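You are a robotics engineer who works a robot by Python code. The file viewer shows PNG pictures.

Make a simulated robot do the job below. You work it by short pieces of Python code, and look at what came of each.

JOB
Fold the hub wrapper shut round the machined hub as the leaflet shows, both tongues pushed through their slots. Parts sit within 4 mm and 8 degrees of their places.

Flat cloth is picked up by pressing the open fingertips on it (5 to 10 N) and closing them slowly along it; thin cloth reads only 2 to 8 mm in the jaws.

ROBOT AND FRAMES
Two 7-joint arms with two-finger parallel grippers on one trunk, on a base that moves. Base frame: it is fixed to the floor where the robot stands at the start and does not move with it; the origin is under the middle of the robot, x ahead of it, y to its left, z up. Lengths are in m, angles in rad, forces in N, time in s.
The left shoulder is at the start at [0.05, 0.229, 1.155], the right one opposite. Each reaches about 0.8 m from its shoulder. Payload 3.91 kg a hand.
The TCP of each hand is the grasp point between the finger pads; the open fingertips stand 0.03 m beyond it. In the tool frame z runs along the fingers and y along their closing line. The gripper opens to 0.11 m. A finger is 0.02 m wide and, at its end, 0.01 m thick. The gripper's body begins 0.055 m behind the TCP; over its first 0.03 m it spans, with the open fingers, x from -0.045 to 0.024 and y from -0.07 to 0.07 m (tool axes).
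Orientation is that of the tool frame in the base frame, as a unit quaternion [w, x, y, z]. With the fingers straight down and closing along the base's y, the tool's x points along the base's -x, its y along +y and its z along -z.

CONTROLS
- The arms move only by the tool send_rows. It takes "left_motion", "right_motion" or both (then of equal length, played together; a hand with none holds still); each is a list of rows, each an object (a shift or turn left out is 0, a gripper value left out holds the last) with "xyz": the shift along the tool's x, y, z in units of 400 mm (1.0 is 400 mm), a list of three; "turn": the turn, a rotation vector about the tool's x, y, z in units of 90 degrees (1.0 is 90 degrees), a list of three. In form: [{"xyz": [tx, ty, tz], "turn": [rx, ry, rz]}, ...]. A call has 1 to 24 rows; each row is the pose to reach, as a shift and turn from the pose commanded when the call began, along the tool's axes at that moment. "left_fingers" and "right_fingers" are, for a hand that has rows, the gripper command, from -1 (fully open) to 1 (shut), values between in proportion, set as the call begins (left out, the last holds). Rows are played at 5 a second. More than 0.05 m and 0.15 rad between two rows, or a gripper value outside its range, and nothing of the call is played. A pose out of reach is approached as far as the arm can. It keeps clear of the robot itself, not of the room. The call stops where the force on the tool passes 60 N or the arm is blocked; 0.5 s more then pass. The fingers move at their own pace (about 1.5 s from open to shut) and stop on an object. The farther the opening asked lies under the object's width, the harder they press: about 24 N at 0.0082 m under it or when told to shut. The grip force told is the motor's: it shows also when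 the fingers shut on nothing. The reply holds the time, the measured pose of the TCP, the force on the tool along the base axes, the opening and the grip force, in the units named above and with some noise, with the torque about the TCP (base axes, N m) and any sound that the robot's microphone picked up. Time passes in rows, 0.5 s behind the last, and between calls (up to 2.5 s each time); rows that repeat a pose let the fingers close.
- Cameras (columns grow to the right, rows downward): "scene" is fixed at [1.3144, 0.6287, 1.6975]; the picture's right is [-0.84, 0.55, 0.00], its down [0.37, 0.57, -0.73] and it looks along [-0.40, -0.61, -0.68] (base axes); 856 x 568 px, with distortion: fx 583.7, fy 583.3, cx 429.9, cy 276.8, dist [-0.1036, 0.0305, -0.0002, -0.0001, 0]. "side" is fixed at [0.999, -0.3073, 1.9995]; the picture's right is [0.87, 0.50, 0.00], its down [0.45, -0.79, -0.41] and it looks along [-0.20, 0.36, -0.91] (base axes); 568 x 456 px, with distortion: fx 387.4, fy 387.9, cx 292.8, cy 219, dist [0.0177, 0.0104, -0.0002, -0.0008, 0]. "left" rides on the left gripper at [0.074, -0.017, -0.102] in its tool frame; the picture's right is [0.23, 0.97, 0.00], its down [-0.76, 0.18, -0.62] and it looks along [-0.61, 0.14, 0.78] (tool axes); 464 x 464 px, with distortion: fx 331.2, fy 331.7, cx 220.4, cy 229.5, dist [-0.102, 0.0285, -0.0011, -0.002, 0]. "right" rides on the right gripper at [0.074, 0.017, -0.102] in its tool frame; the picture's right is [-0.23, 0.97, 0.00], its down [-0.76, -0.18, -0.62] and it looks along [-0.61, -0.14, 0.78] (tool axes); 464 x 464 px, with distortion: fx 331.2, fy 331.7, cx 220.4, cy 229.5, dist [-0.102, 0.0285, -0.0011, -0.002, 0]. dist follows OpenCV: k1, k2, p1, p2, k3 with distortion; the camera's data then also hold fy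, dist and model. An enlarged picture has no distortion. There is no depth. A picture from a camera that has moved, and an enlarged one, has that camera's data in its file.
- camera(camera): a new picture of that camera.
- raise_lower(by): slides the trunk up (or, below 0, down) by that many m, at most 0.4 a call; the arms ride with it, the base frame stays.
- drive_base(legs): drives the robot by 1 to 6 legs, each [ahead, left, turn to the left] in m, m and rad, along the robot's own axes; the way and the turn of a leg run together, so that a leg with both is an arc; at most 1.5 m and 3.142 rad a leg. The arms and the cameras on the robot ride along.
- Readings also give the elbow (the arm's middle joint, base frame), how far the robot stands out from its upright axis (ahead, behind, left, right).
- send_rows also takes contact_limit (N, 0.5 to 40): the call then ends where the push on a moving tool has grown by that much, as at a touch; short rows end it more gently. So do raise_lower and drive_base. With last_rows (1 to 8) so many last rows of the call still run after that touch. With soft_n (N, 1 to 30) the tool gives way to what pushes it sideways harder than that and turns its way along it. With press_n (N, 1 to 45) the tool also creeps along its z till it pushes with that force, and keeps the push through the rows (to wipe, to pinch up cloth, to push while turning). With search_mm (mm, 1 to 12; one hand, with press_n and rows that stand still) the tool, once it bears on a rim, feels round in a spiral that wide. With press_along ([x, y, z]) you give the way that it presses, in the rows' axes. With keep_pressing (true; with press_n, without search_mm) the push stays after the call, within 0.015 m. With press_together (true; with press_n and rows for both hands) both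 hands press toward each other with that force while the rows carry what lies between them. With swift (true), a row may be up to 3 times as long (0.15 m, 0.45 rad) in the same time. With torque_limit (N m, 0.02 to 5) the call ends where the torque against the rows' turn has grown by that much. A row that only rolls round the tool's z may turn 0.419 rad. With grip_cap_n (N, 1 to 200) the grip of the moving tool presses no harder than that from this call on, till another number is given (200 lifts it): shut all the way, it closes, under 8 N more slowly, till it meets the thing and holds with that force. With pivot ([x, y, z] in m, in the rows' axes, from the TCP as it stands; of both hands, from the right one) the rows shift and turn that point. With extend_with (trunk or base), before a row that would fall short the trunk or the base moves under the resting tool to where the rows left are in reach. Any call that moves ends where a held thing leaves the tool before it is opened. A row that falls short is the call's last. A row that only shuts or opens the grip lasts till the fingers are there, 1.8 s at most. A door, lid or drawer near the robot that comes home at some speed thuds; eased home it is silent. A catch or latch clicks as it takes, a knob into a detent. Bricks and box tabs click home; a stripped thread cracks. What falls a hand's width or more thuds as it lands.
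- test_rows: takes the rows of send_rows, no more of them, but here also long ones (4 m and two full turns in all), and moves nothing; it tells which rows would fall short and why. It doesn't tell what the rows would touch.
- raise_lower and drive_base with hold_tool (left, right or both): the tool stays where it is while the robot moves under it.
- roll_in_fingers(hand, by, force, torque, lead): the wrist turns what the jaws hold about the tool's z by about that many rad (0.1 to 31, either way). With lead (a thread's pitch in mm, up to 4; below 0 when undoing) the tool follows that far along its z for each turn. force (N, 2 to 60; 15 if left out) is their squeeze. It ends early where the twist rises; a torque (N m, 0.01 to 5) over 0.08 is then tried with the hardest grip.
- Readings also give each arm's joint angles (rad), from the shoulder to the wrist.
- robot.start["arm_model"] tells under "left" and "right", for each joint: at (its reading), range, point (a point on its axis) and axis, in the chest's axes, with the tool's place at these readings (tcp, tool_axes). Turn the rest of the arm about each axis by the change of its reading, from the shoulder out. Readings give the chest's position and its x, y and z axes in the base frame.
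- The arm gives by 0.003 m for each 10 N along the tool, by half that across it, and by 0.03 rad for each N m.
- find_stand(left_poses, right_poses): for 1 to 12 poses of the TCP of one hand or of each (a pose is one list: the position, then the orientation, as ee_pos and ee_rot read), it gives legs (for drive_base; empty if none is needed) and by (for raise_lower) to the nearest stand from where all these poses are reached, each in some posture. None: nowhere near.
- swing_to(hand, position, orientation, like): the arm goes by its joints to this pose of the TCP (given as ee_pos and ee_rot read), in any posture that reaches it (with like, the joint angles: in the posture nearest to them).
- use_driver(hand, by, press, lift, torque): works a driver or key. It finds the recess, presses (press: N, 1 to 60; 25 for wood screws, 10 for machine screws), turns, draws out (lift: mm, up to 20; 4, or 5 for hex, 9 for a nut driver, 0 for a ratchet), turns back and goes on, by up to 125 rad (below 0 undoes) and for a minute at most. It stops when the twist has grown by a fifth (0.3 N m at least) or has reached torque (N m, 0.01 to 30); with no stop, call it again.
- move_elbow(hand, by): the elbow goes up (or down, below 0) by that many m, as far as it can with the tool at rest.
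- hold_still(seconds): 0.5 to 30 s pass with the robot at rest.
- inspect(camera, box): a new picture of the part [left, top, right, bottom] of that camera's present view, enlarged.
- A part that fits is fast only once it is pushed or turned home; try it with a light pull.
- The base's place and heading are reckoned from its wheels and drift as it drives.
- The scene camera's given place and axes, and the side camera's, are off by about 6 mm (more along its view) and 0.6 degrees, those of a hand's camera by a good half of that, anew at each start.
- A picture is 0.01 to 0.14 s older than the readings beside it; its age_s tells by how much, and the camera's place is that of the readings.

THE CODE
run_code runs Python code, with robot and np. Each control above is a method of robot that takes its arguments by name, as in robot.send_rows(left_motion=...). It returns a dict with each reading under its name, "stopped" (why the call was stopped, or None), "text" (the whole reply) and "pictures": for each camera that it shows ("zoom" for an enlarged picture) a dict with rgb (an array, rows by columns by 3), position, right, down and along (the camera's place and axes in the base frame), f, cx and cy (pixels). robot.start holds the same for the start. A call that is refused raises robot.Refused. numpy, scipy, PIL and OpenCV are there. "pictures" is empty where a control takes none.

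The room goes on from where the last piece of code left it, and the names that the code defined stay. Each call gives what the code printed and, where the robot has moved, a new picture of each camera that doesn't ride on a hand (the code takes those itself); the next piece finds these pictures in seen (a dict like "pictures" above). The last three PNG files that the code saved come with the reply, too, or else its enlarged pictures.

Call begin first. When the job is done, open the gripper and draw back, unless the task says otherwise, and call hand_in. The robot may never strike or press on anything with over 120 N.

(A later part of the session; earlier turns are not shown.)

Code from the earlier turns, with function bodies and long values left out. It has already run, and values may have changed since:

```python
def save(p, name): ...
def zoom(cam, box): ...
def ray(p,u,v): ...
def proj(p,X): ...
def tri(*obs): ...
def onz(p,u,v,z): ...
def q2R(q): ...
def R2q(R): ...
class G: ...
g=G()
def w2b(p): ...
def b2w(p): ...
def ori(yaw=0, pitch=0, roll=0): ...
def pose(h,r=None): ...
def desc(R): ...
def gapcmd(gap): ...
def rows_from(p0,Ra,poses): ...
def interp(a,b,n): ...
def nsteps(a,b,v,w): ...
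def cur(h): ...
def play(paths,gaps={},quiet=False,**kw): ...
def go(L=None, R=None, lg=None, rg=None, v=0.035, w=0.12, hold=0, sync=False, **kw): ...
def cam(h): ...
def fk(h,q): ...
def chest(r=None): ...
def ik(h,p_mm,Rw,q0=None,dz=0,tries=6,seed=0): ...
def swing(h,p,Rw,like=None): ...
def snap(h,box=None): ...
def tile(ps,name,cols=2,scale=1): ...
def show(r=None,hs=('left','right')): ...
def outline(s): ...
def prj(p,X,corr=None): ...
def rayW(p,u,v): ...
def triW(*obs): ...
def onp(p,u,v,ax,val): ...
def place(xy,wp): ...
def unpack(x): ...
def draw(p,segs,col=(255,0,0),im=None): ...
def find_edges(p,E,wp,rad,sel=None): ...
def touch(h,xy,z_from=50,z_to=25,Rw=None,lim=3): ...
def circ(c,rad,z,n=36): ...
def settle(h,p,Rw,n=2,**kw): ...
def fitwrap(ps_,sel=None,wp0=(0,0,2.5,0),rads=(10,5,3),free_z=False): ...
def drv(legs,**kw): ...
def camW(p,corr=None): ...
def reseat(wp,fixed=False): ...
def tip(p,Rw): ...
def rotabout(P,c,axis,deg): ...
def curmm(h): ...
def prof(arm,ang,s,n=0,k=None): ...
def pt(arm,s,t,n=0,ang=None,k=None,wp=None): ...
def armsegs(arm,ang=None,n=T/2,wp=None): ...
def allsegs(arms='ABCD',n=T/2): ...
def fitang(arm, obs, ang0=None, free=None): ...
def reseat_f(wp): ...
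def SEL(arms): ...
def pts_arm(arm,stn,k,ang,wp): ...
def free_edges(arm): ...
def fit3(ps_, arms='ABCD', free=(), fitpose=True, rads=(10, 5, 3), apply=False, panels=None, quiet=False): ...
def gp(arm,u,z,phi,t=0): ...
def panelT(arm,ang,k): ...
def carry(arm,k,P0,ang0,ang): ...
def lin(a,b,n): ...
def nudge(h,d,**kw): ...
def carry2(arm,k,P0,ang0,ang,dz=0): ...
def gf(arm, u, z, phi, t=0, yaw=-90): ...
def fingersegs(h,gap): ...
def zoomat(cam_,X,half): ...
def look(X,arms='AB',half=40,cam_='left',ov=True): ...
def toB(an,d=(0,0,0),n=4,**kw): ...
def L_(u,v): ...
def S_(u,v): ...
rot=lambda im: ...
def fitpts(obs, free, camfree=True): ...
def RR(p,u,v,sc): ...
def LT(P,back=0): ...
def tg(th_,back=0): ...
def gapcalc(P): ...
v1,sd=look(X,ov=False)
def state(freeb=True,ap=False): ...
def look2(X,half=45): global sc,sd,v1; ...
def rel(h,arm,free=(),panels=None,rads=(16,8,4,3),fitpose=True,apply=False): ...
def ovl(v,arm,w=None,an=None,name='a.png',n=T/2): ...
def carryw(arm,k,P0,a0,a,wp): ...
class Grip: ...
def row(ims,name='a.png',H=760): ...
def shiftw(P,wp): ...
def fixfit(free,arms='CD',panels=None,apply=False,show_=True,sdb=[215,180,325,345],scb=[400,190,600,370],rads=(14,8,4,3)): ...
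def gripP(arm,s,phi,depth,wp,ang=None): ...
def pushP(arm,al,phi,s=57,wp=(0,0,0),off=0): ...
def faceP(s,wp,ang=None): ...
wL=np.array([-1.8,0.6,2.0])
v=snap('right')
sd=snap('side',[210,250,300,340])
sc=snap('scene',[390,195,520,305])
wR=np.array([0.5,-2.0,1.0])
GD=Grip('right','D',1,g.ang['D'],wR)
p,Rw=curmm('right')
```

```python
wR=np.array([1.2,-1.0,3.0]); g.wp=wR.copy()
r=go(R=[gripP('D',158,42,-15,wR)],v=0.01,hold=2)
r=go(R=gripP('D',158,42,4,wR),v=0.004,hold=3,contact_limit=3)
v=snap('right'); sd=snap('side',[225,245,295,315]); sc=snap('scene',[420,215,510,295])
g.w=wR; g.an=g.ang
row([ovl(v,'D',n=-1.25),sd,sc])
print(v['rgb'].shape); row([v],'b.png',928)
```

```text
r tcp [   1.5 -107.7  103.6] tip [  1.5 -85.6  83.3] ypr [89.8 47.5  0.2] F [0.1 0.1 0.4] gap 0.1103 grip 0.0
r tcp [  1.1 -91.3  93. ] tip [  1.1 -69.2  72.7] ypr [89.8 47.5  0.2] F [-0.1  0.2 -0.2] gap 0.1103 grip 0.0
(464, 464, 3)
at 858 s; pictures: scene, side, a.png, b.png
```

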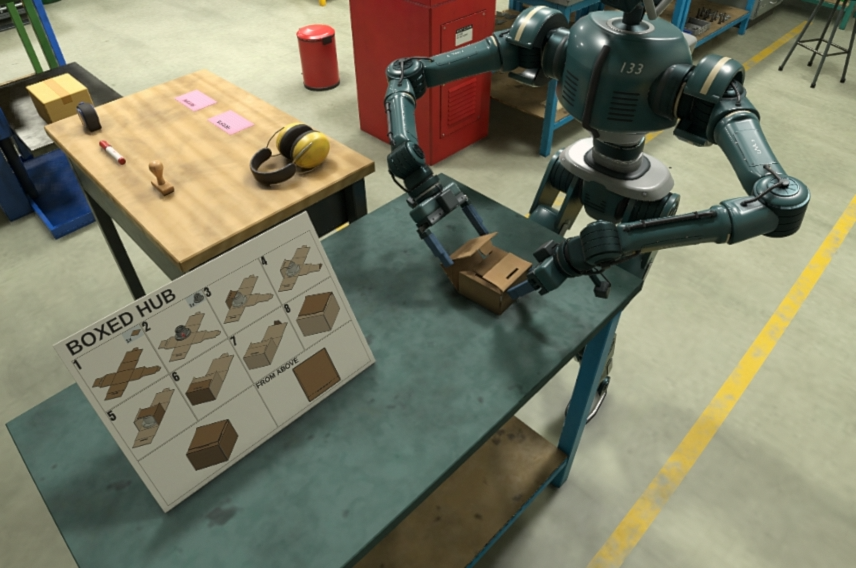

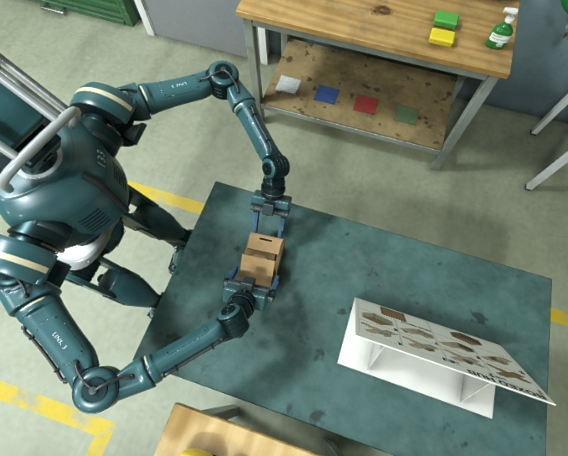

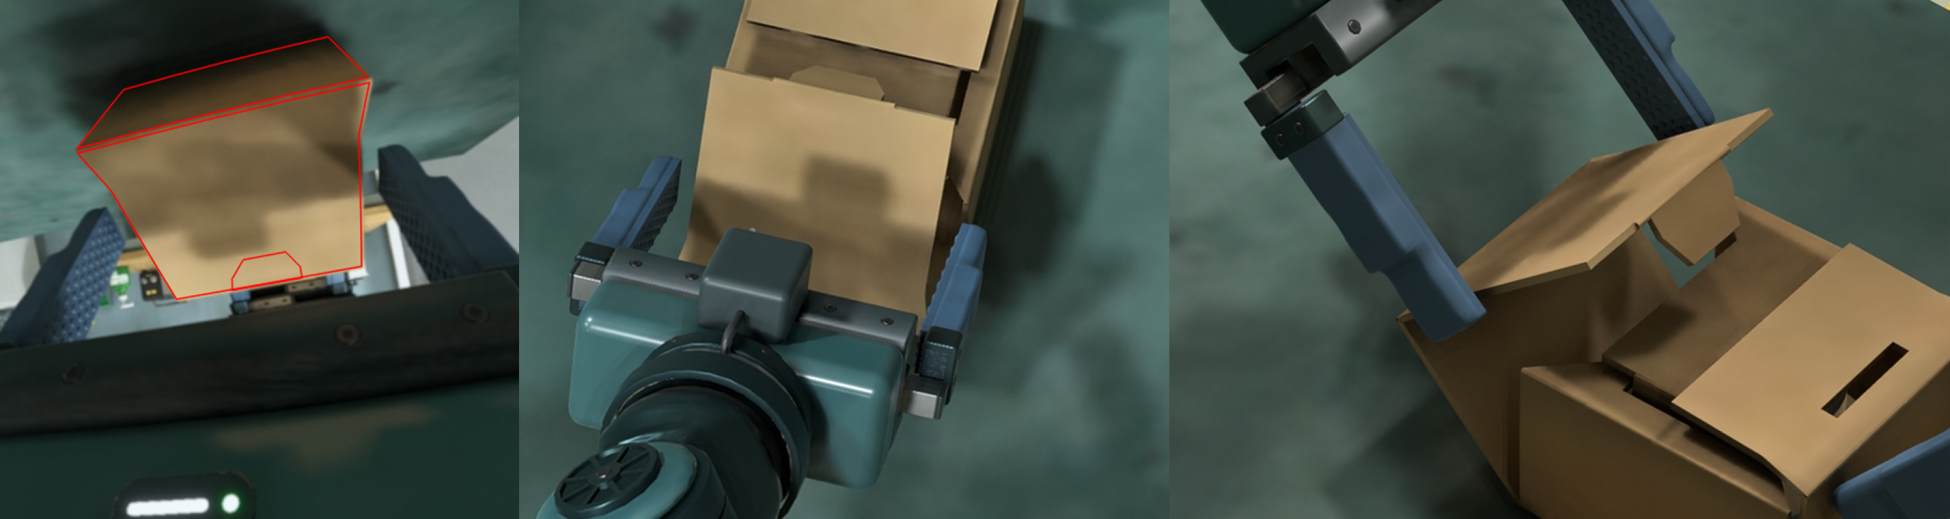

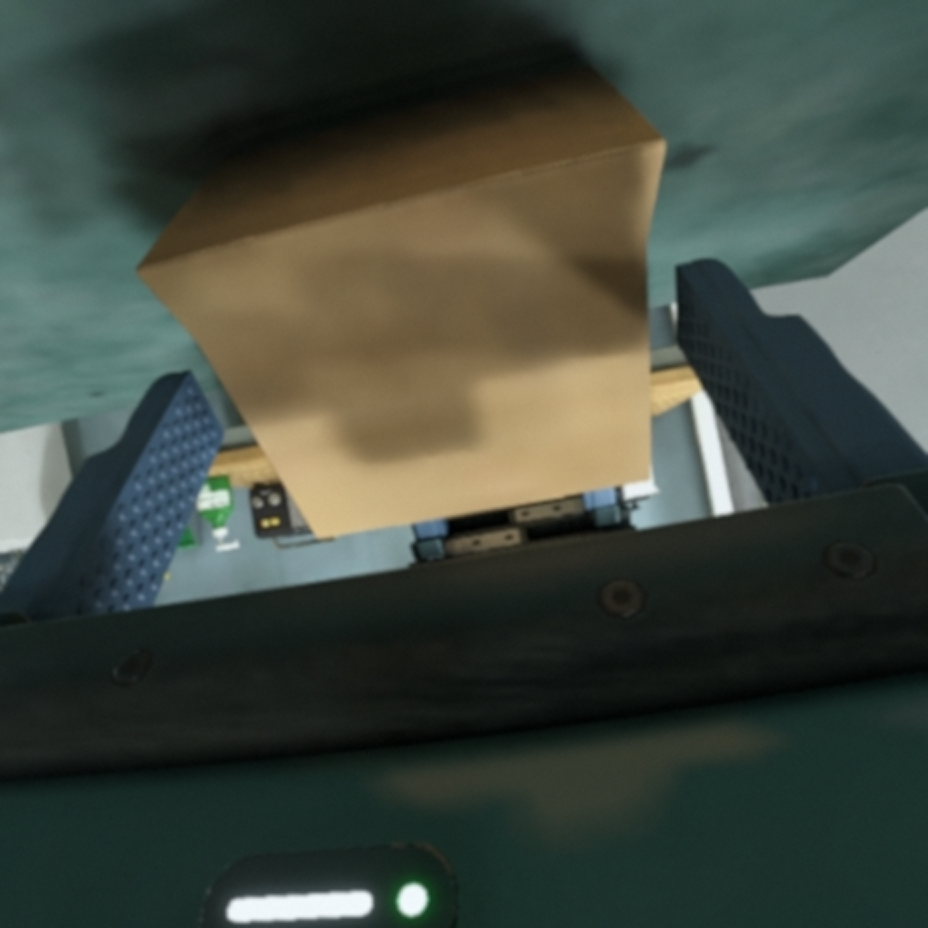

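```python
r=go(R=(None,None),rg=0.0,hold=7,grip_cap_n=16)
GD=Grip('right','D',1,g.ang['D'],wR)
r=GD.to([70,82,90],n=8)
r=GD.to([82,77,90],n=5,contact_limit=5)
r=GD.to([86,75,90],n=3,contact_limit=4)
show()
Xs=pt('C',130,0,n=-1.25,wp=np.array([0.9,0.7,3]))
print(Xs)
def look3(half=50):
    global v1,sd,sc
    v1=zoomat('left',Xs+[0,0,8],half); sd=zoomat('side',Xs+[0,-10,5],20); sc=zoomat('scene',Xs+[0,-10,5],24)
    tile([rot(v1['rgb']),sd],'a.png',2,1.7); save(sc,'b.png')
look3()
```

```text
r tcp [  0.8 -91.3  93. ] tip [  0.6 -69.2  72.7] ypr [89.9 47.5  0.3] F [-0.2 -0.1 -0.1] gap 0.094 grip 14.0
r tcp [  0.2 -59.  104.3] tip [  0.2 -41.4  80. ] ypr [89.9 36.1  0.2] F [-1.5 -1.  -1.5] gap 0.094 grip 13.6
r tcp [  0.5 -40.5 105.7] tip [  0.5 -26.   79.4] ypr [89.9 28.8  0.2] F [-1.6 -1.5 -1.1] gap 0.094 grip 14.3
r tcp [  1.1 -35.8 105.4] tip [  1.  -22.3  78.6] ypr [90.  26.7  0.2] F [-1.6 -1.7  1.3] gap 0.094 grip 13.9
l tcp [-2.4 78.  75.7] tip [-2.2 59.6 52. ] ypr [-89.7  37.8   0.1] F [0.1 0.9 0. ] gap 0.066 grip 0.1
r tcp [  1.1 -35.8 105.4] tip [  1.  -22.3  78.6] ypr [90.  26.7  0.2] F [-1.6 -1.7  1.3] gap 0.094 grip 13.9
[ 0.7821 40.008  68.508 ]
at 866 s; pictures: scene, side, a.png, b.png
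```

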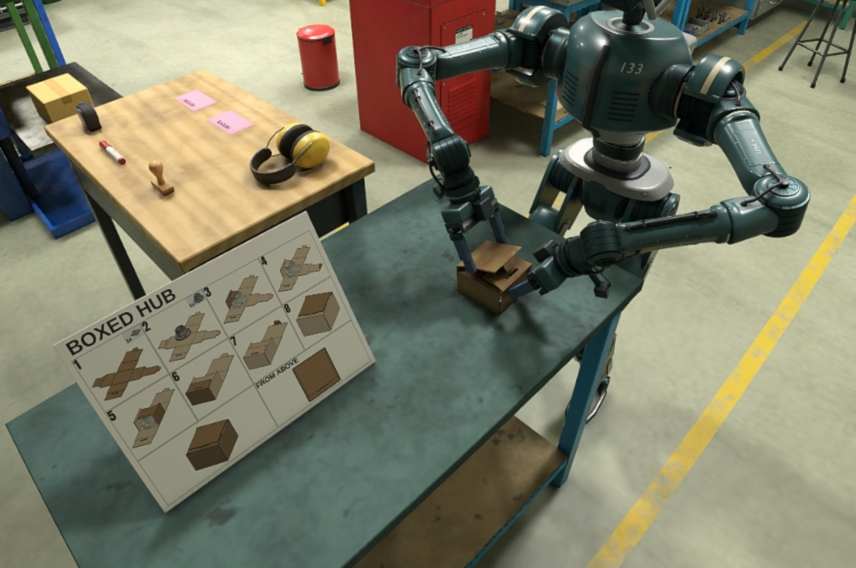

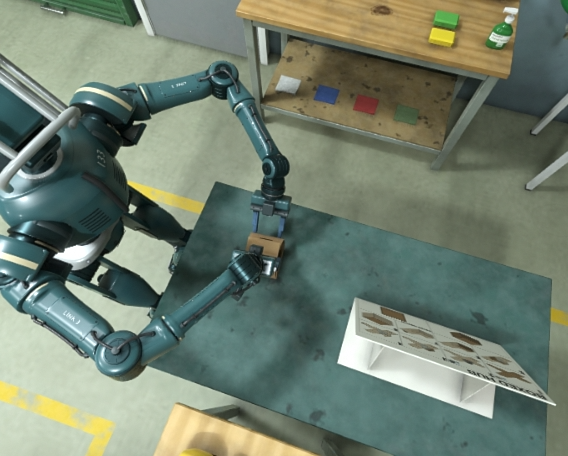

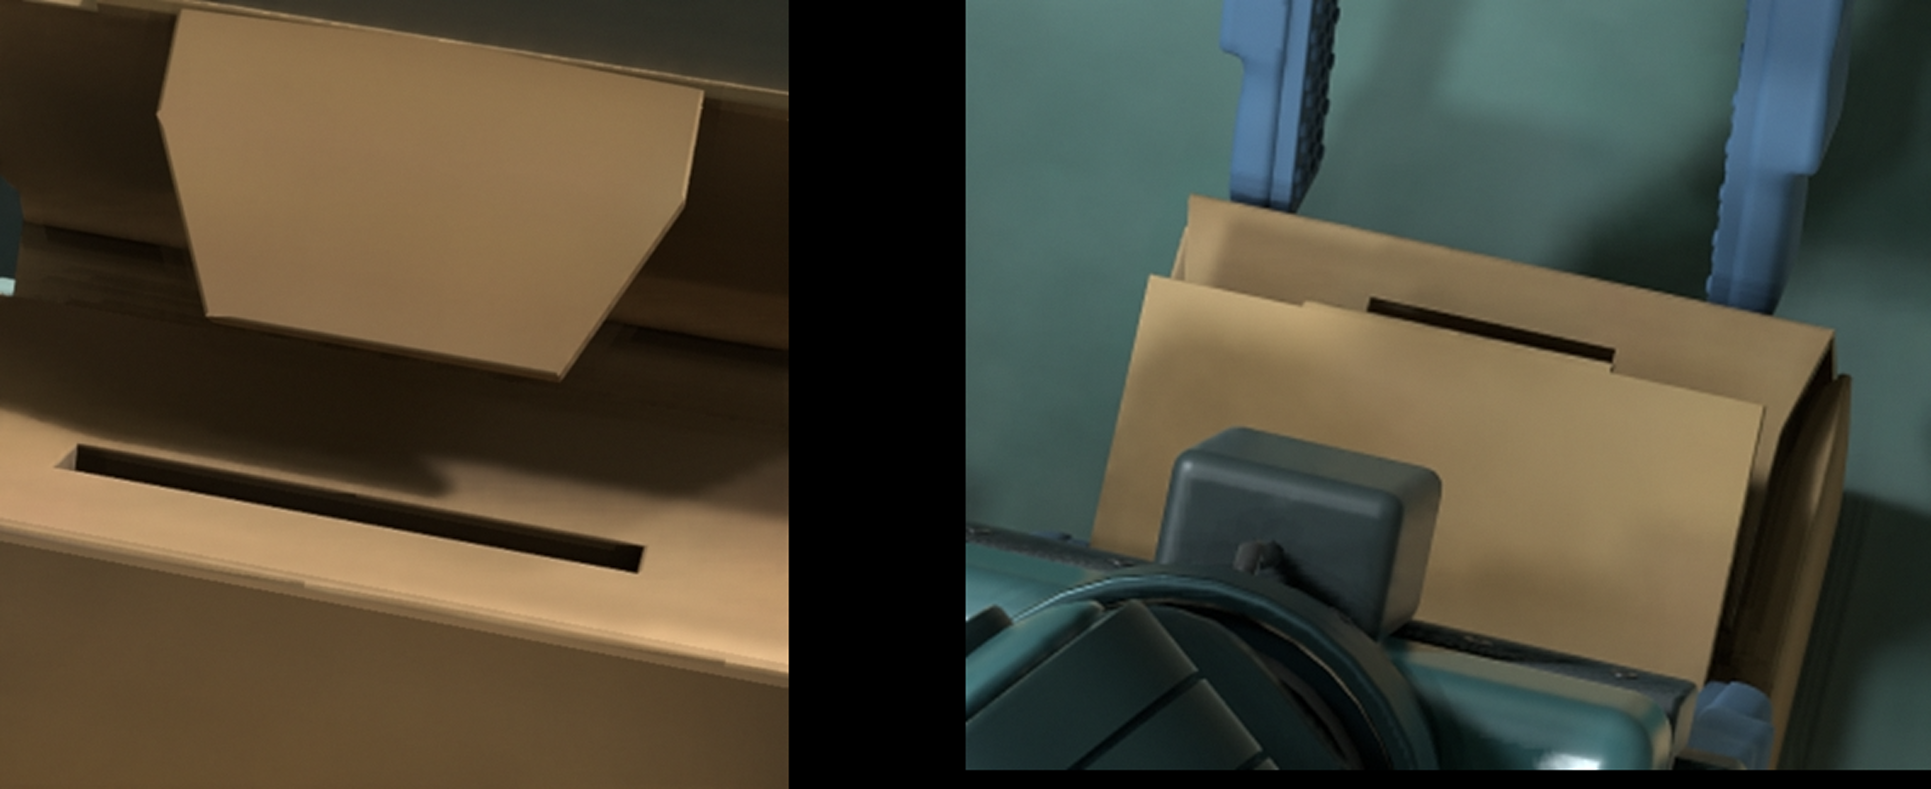

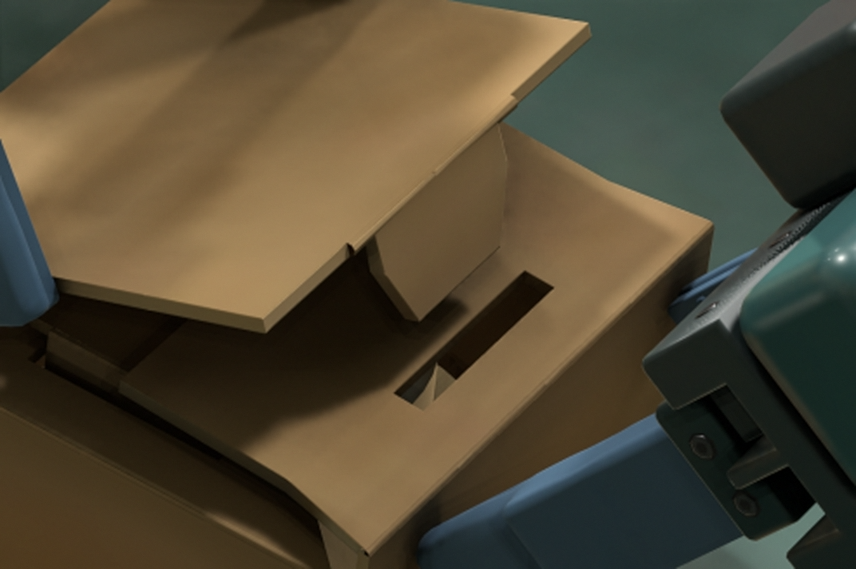

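```python
def tri2(a,b):
    o1,d1=rayW(v1,463-(a[0]+.5)/1.7+.5,463-(a[1]+.5)/1.7+.5); o2,d2=rayW(sc,*b)
    d1=d1/np.linalg.norm(d1); d2=d2/np.linalg.norm(d2)
    t=np.linalg.lstsq(np.c_[d1,-d2],o2-o1,rcond=None)[0]; p1=o1+t[0]*d1; p2=o2+t[1]*d2
    return (p1+p2)/2,p1-p2
def gap2(P):
    Q={k:tri2(a,b) for k,(a,b) in P.items()}
    for k in Q: print(k,np.round(Q[k][0],1),np.round(Q[k][1],1))
    tipc=(Q['tip-'][0]+Q['tip+'][0])/2; slotc=sum(Q[k][0] for k in('so-','so+','si-','si+'))/4
    print('outer tip edge - slot centre',np.round(tipc-slotc,1)); return tipc-slotc
gap2({'tip+':((208,316),(416,321)),'tip-':((558,376),(500,246)),'so+':((54,467),(423,410)),'so-':((639,573),(555,288)),'si+':((78,444),(395,393)),'si-':((646,547),(526,270))})
g.ang['C']=[88.9,84.7]
w,an=fixfit([('C',0),('C',1),('D',0),('D',1)],scb=[430,215,550,325],sdb=[225,215,305,295],panels={'D':[0,1]})
```

```text
tip+ [13.7 35.4 78.9] [ 0.7  0.3 -0.8]
tip- [-10.1  35.8  79.1] [ 0.8  0.2 -0.9]
so+ [21.  42.8 68.6] [ 0.7  0.4 -0.9]
so- [-17.7  43.   68.7] [ 0.6  0.2 -0.7]
si+ [21.  37.3 69.1] [ 0.7  0.4 -0.9]
si- [-17.8  37.1  69.1] [ 0.8  0.2 -0.9]
outer tip edge - slot centre [ 0.1 -4.4 10.1]
fit wp [ 2.1 -1.8  3.1] {'D': [88.2, 72.5, 90.0], 'C': [89.4, 81.8]} n 102 res 0.38
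at 866 s; pictures: a.png
```

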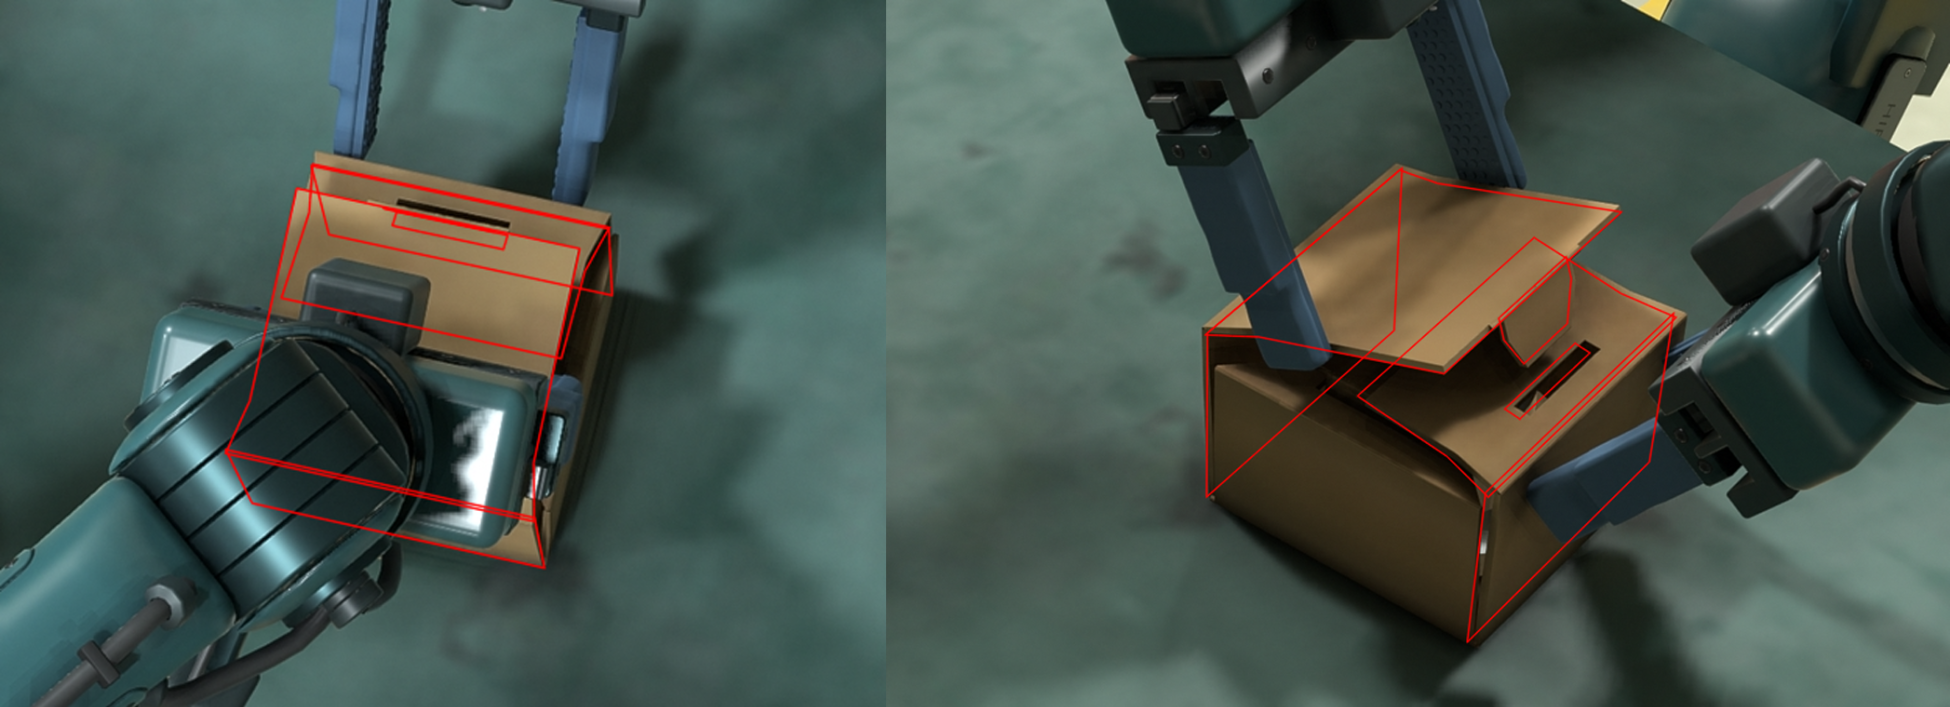

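```python
r=GD.to([88.6,75.2,90],n=3,contact_limit=4)
r=go(L=pushP('C',92.7,52,wp=wL),v=0.001,hold=3,contact_limit=4)
show()
look3()
sa=snap('scene',[450,250,530,322]); row([sa],'c.png',900)
```

```text
r tcp [  0.9 -29.7 103.7] tip [  0.9 -17.6  76.3] ypr [90.  23.9 -0. ] F [-0.8 -1.6  0.8] gap 0.094 grip 14.2
l tcp [-1.6 77.2 76.4] tip [-1.4 58.8 52.7] ypr [-89.7  37.8   0.1] F [-0.2  1.9 -0.3] gap 0.066 grip 0.1
l tcp [-1.6 77.2 76.4] tip [-1.4 58.8 52.7] ypr [-89.7  37.8   0.1] F [-0.2  1.9 -0.3] gap 0.066 grip 0.1
r tcp [  0.9 -29.8 103.7] tip [  0.9 -17.7  76.3] ypr [90.  23.9 -0. ] F [-1.1 -1.3  1.2] gap 0.094 grip 14.3
at 869 s; pictures: scene, side, a.png, b.png, c.png
```

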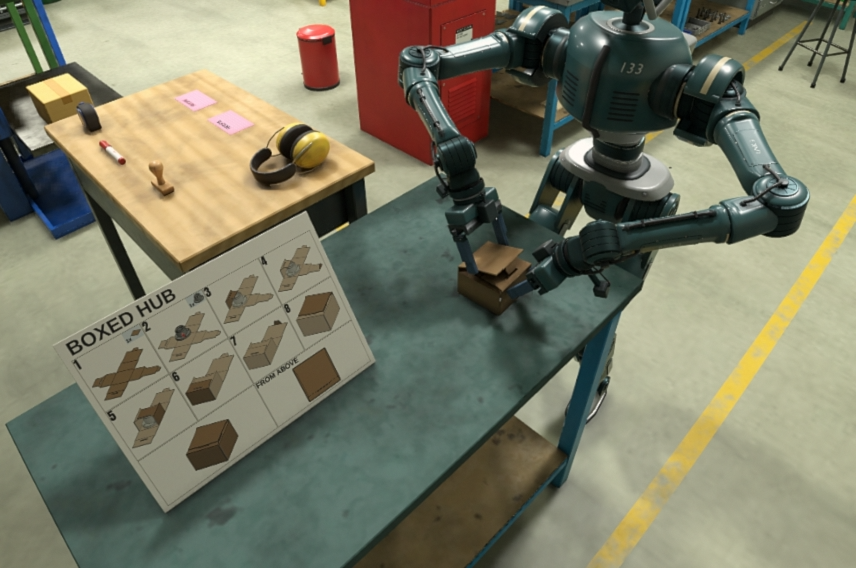

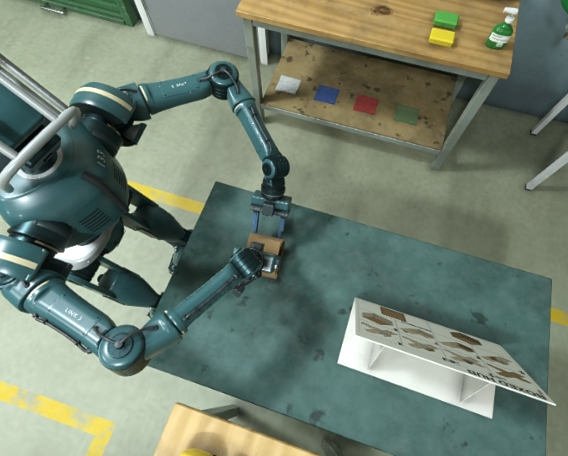

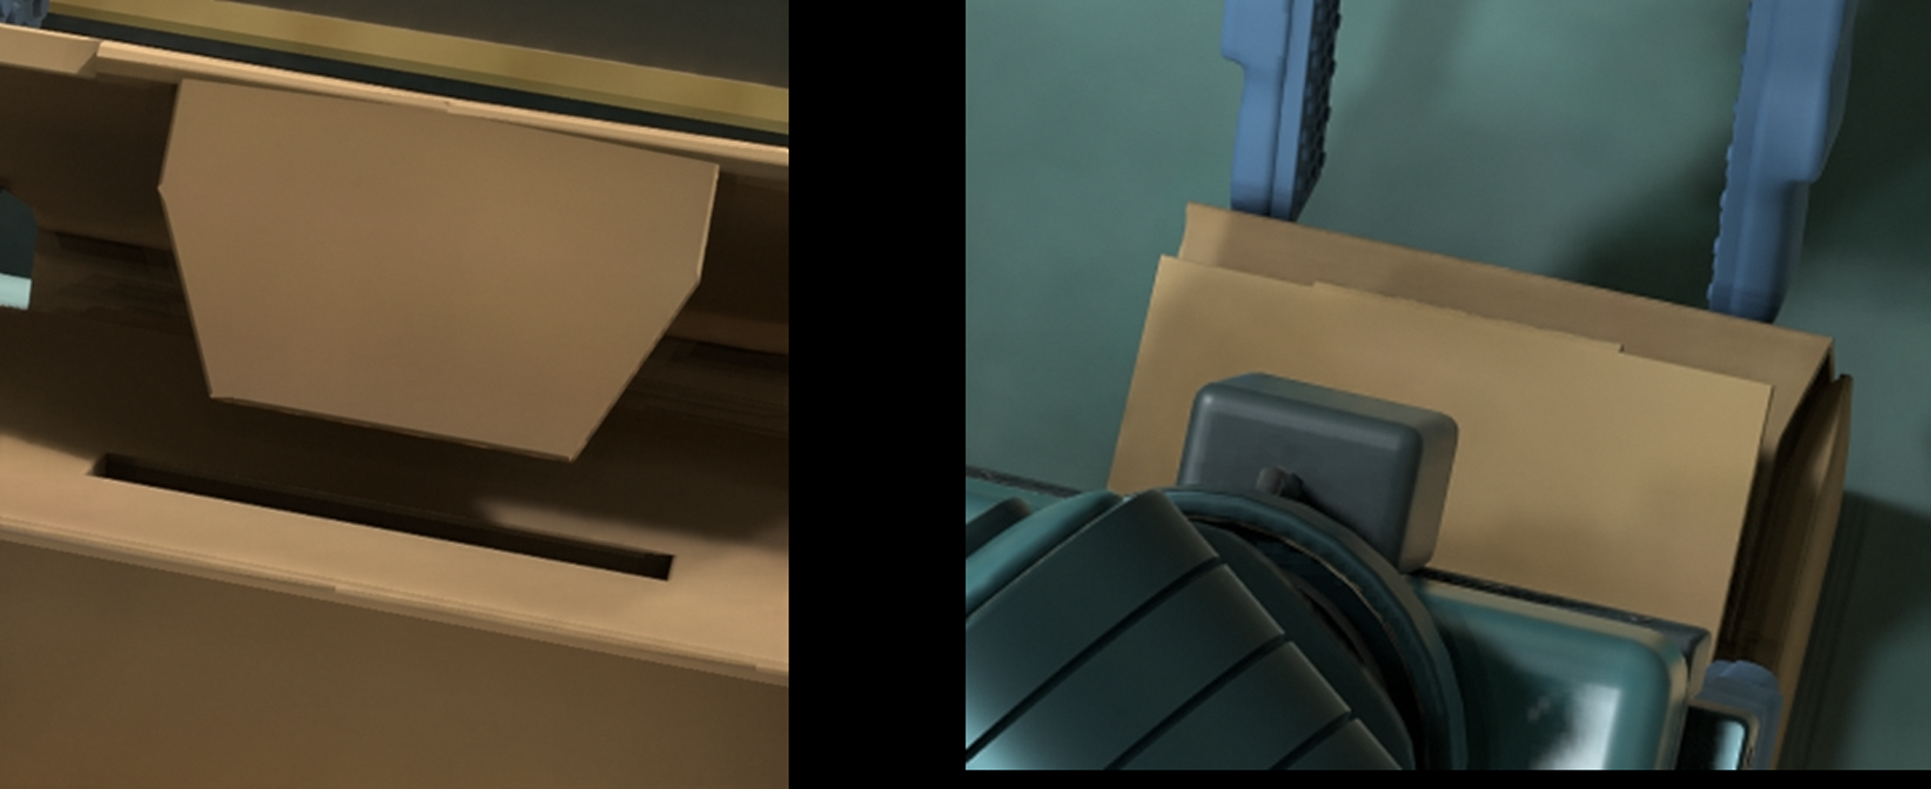

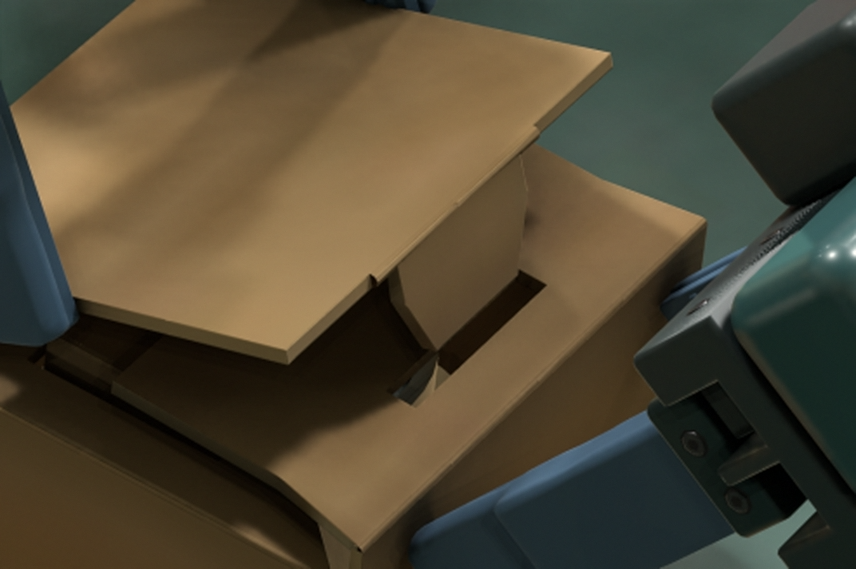

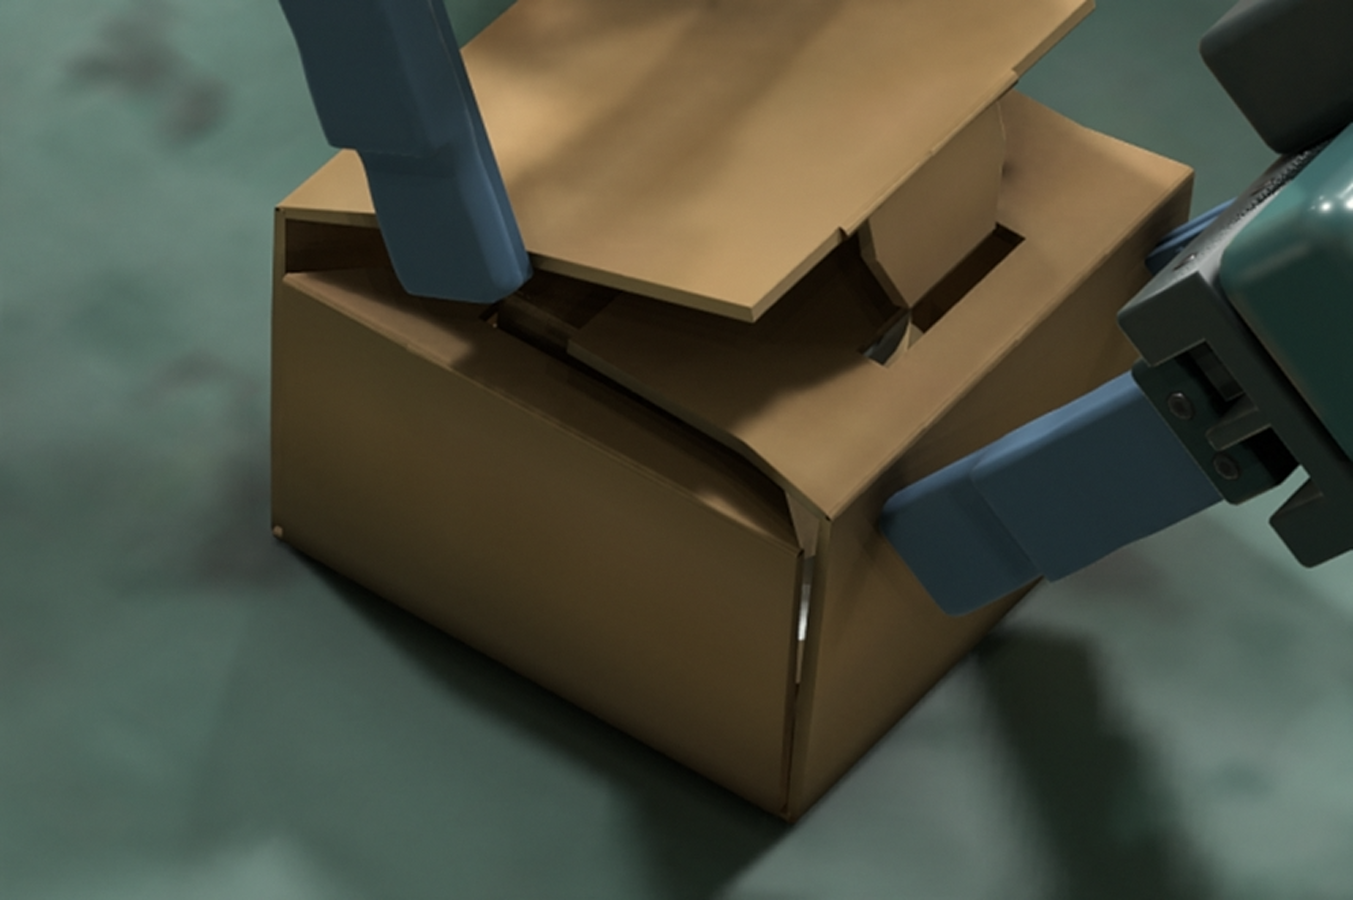

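```python
gap2({'tip+':((212,397),(436,349)),'tip-':((571,459),(518,272)),'so+':((84,474),(414,407)),'so-':((667,580),(547,285)),'si+':((106,454),(387,391)),'si-':((675,556),(519,270))})
k=569/900
for n_,uv,x in [('D bot',(277,533),53.2),('D top',(279,210),53.2),('C bot',(793,818),53.2),('C top',(828,519),53.2),('A top D',(287,277),53.8),('A top C',(799,551),53.8)]:
    print(n_,onp(sa,uv[0]*k,uv[1]*k,0,x))
```

```text
tip+ [12.3 39.  74.1] [ 0.3  0.2 -0.4]
tip- [-11.6  39.   74.4] [ 0.5  0.2 -0.6]
so+ [20.  40.5 67.7] [ 0.2  0.1 -0.2]
so- [-18.9  40.8  67.9] [ 0.1  0.  -0.1]
si+ [20.  35.2 68.1] [ 0.3  0.1 -0.3]
si- [-18.9  35.3  68.1] [ 0.  0. -0.]
outer tip edge - slot centre [-0.2  1.1  6.3]
D bot [ 53.2 -50.4   0.6]
D top [ 53.2 -52.6  70.6]
C bot [53.2 52.2  1.5]
C top [53.2 52.4 67.3]
A top D [ 53.8 -50.1  58.1]
A top C [53.8 48.3 58.5]
at 869 s; pictures: none, as the robot has not moved
```

```python
for a in [[88.7,77.5,90],[88.8,79.8,90],[89.0,81.8,90]]:
    r=GD.to(a,n=3,contact_limit=3)
    if r['stopped'] or 'click' in r['text']: break
look3()
```

```text
r tcp [  1.4 -28.4 103.4] tip [  1.4 -17.4  75.5] ypr [90.1 21.6 -0. ] F [-2.6 -1.4  1.5] gap 0.094 grip 13.4
r tcp [  1.6 -27.7 100.6] tip [  1.6 -17.9  72.3] ypr [90.1 19.2  0.1] F [-0.9 -1.6 -1.6] gap 0.094 grip 14.2
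r tcp [  0.8 -25.5 101.1] tip [  0.8 -16.7  72.4] ypr [90.1 17.2  0. ] F [-1.6 -0.9  0.3] gap 0.094 grip 14.2
at 873 s; pictures: scene, side, a.png, b.png
```

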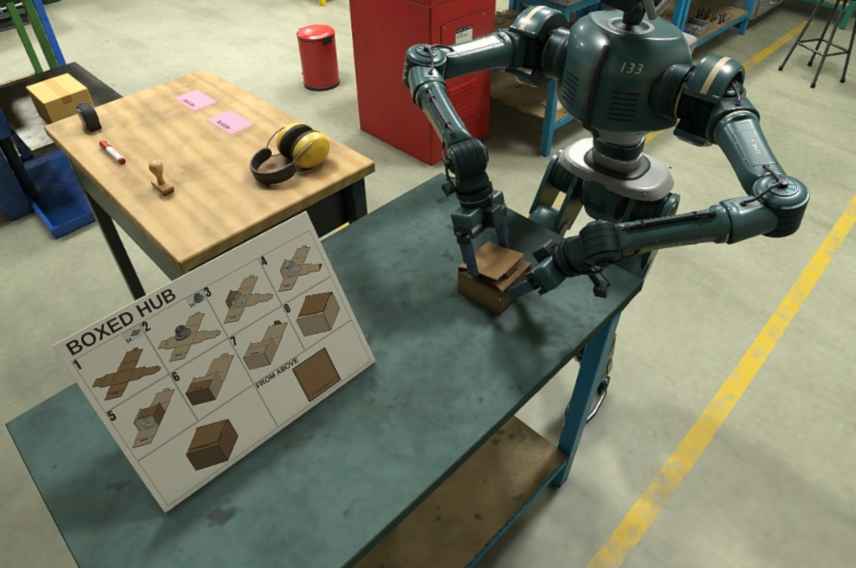

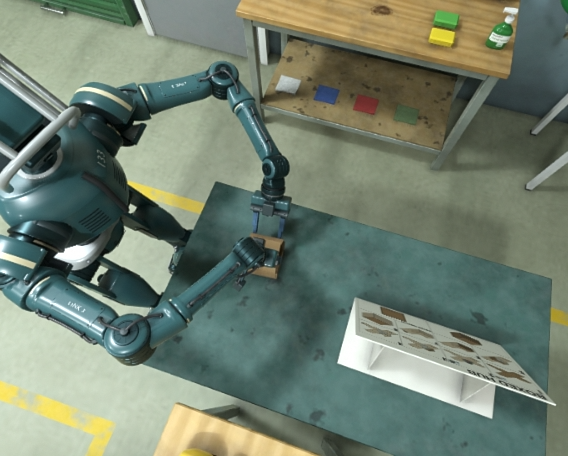

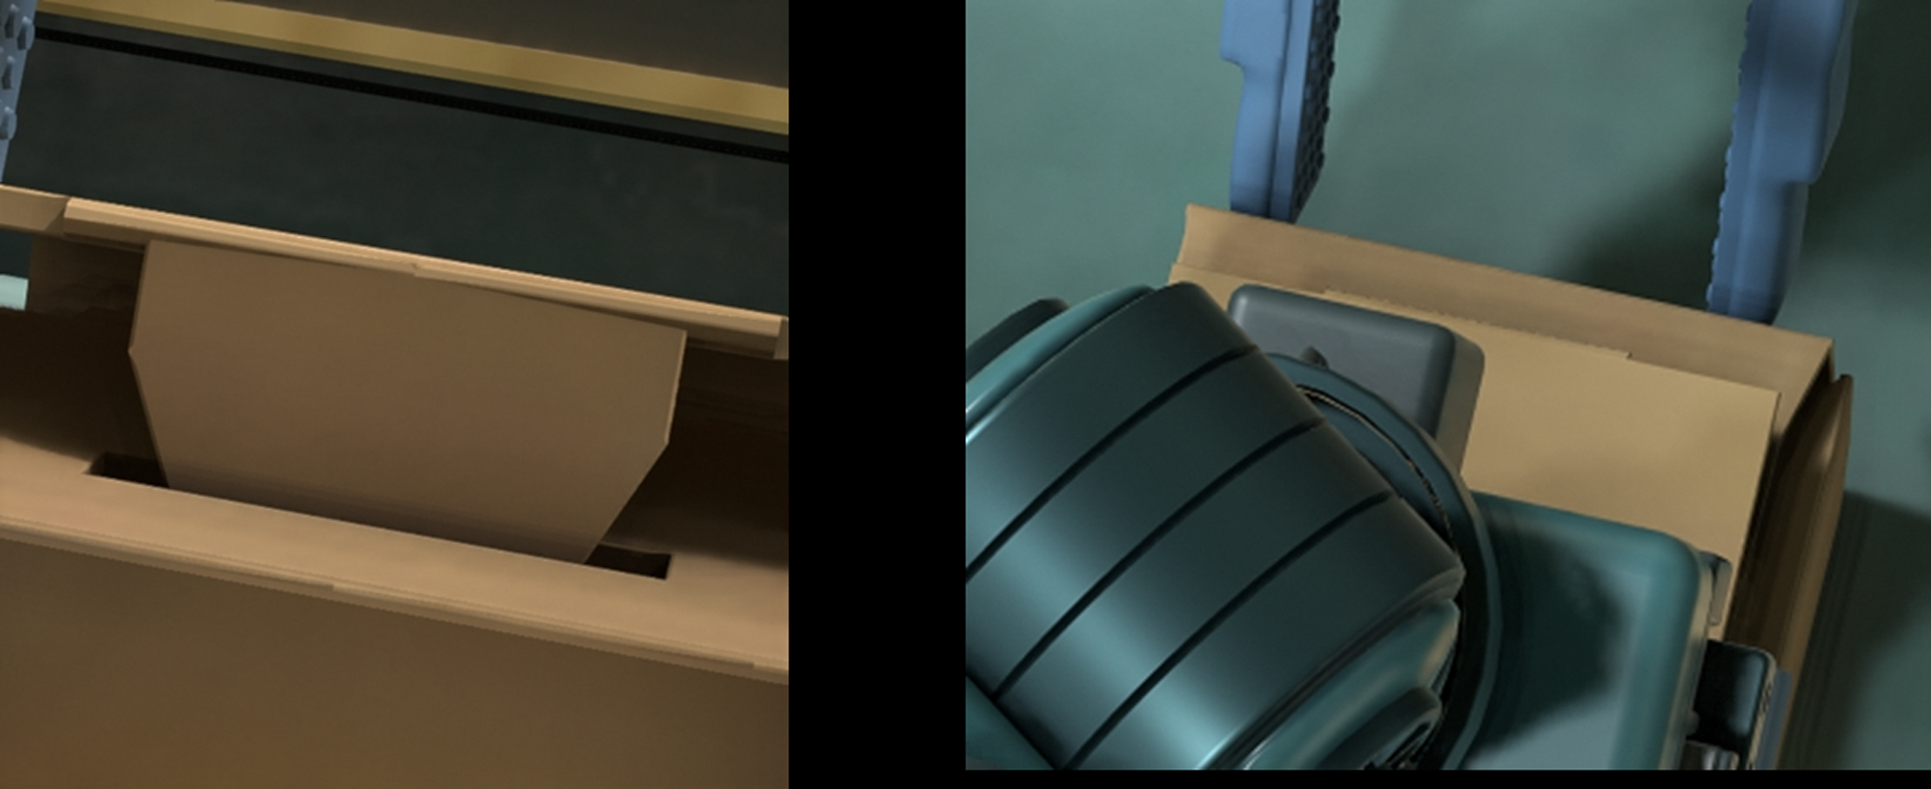

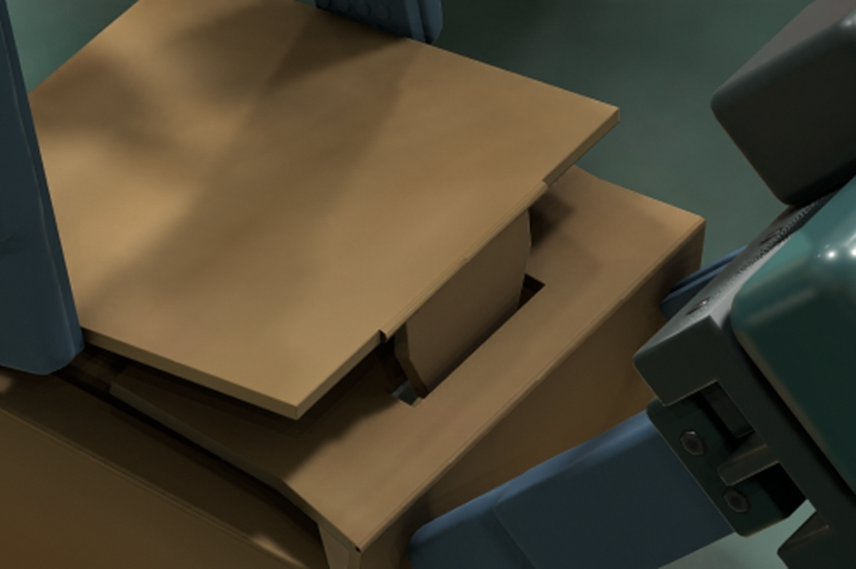

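```python
clicked=False
for a in [[89.3,82.8,90],[89.6,83.7,90],[89.8,84.6,90],[89.9,85.4,90]]:
    r=GD.to(a,n=2,contact_limit=4)
    clicked='click' in r['text']
    if r['stopped'] or clicked: break
look3()
sa=snap('scene',[450,250,530,322]); row([sa],'c.png',900)
```

```text
r tcp [  0.8 -25.9  98.9] tip [  0.8 -17.8  70. ] ypr [90.3 15.8 -0. ] F [-2.2 -1.3 -1.1] gap 0.094 grip 14.0
r tcp [  1.1 -22.5  99.4] tip [  1.1 -14.9  70.4] ypr [90.2 14.6 -0. ] F [-1.5 -1.3  1.4] gap 0.094 grip 14.1
r tcp [  0.8 -22.5  99.3] tip [  0.8 -15.5  70.1] ypr [90.2 13.5 -0. ] F [-0.5 -1.   1.3] gap 0.094 grip 13.6
r tcp [  2.1 -23.6  98.8] tip [  2.1 -17.   69.5] ypr [90.1 12.6 -0. ] F [ 0.8 -1.3 -0.4] gap 0.094 grip 13.4
  >> stopped in row 3 (right hand): the force on the tool changed by as much as was asked; the commanded pose now lies on the row's line, as far along as the tool got
at 878 s; pictures: scene, side, a.png, b.png, c.png
```

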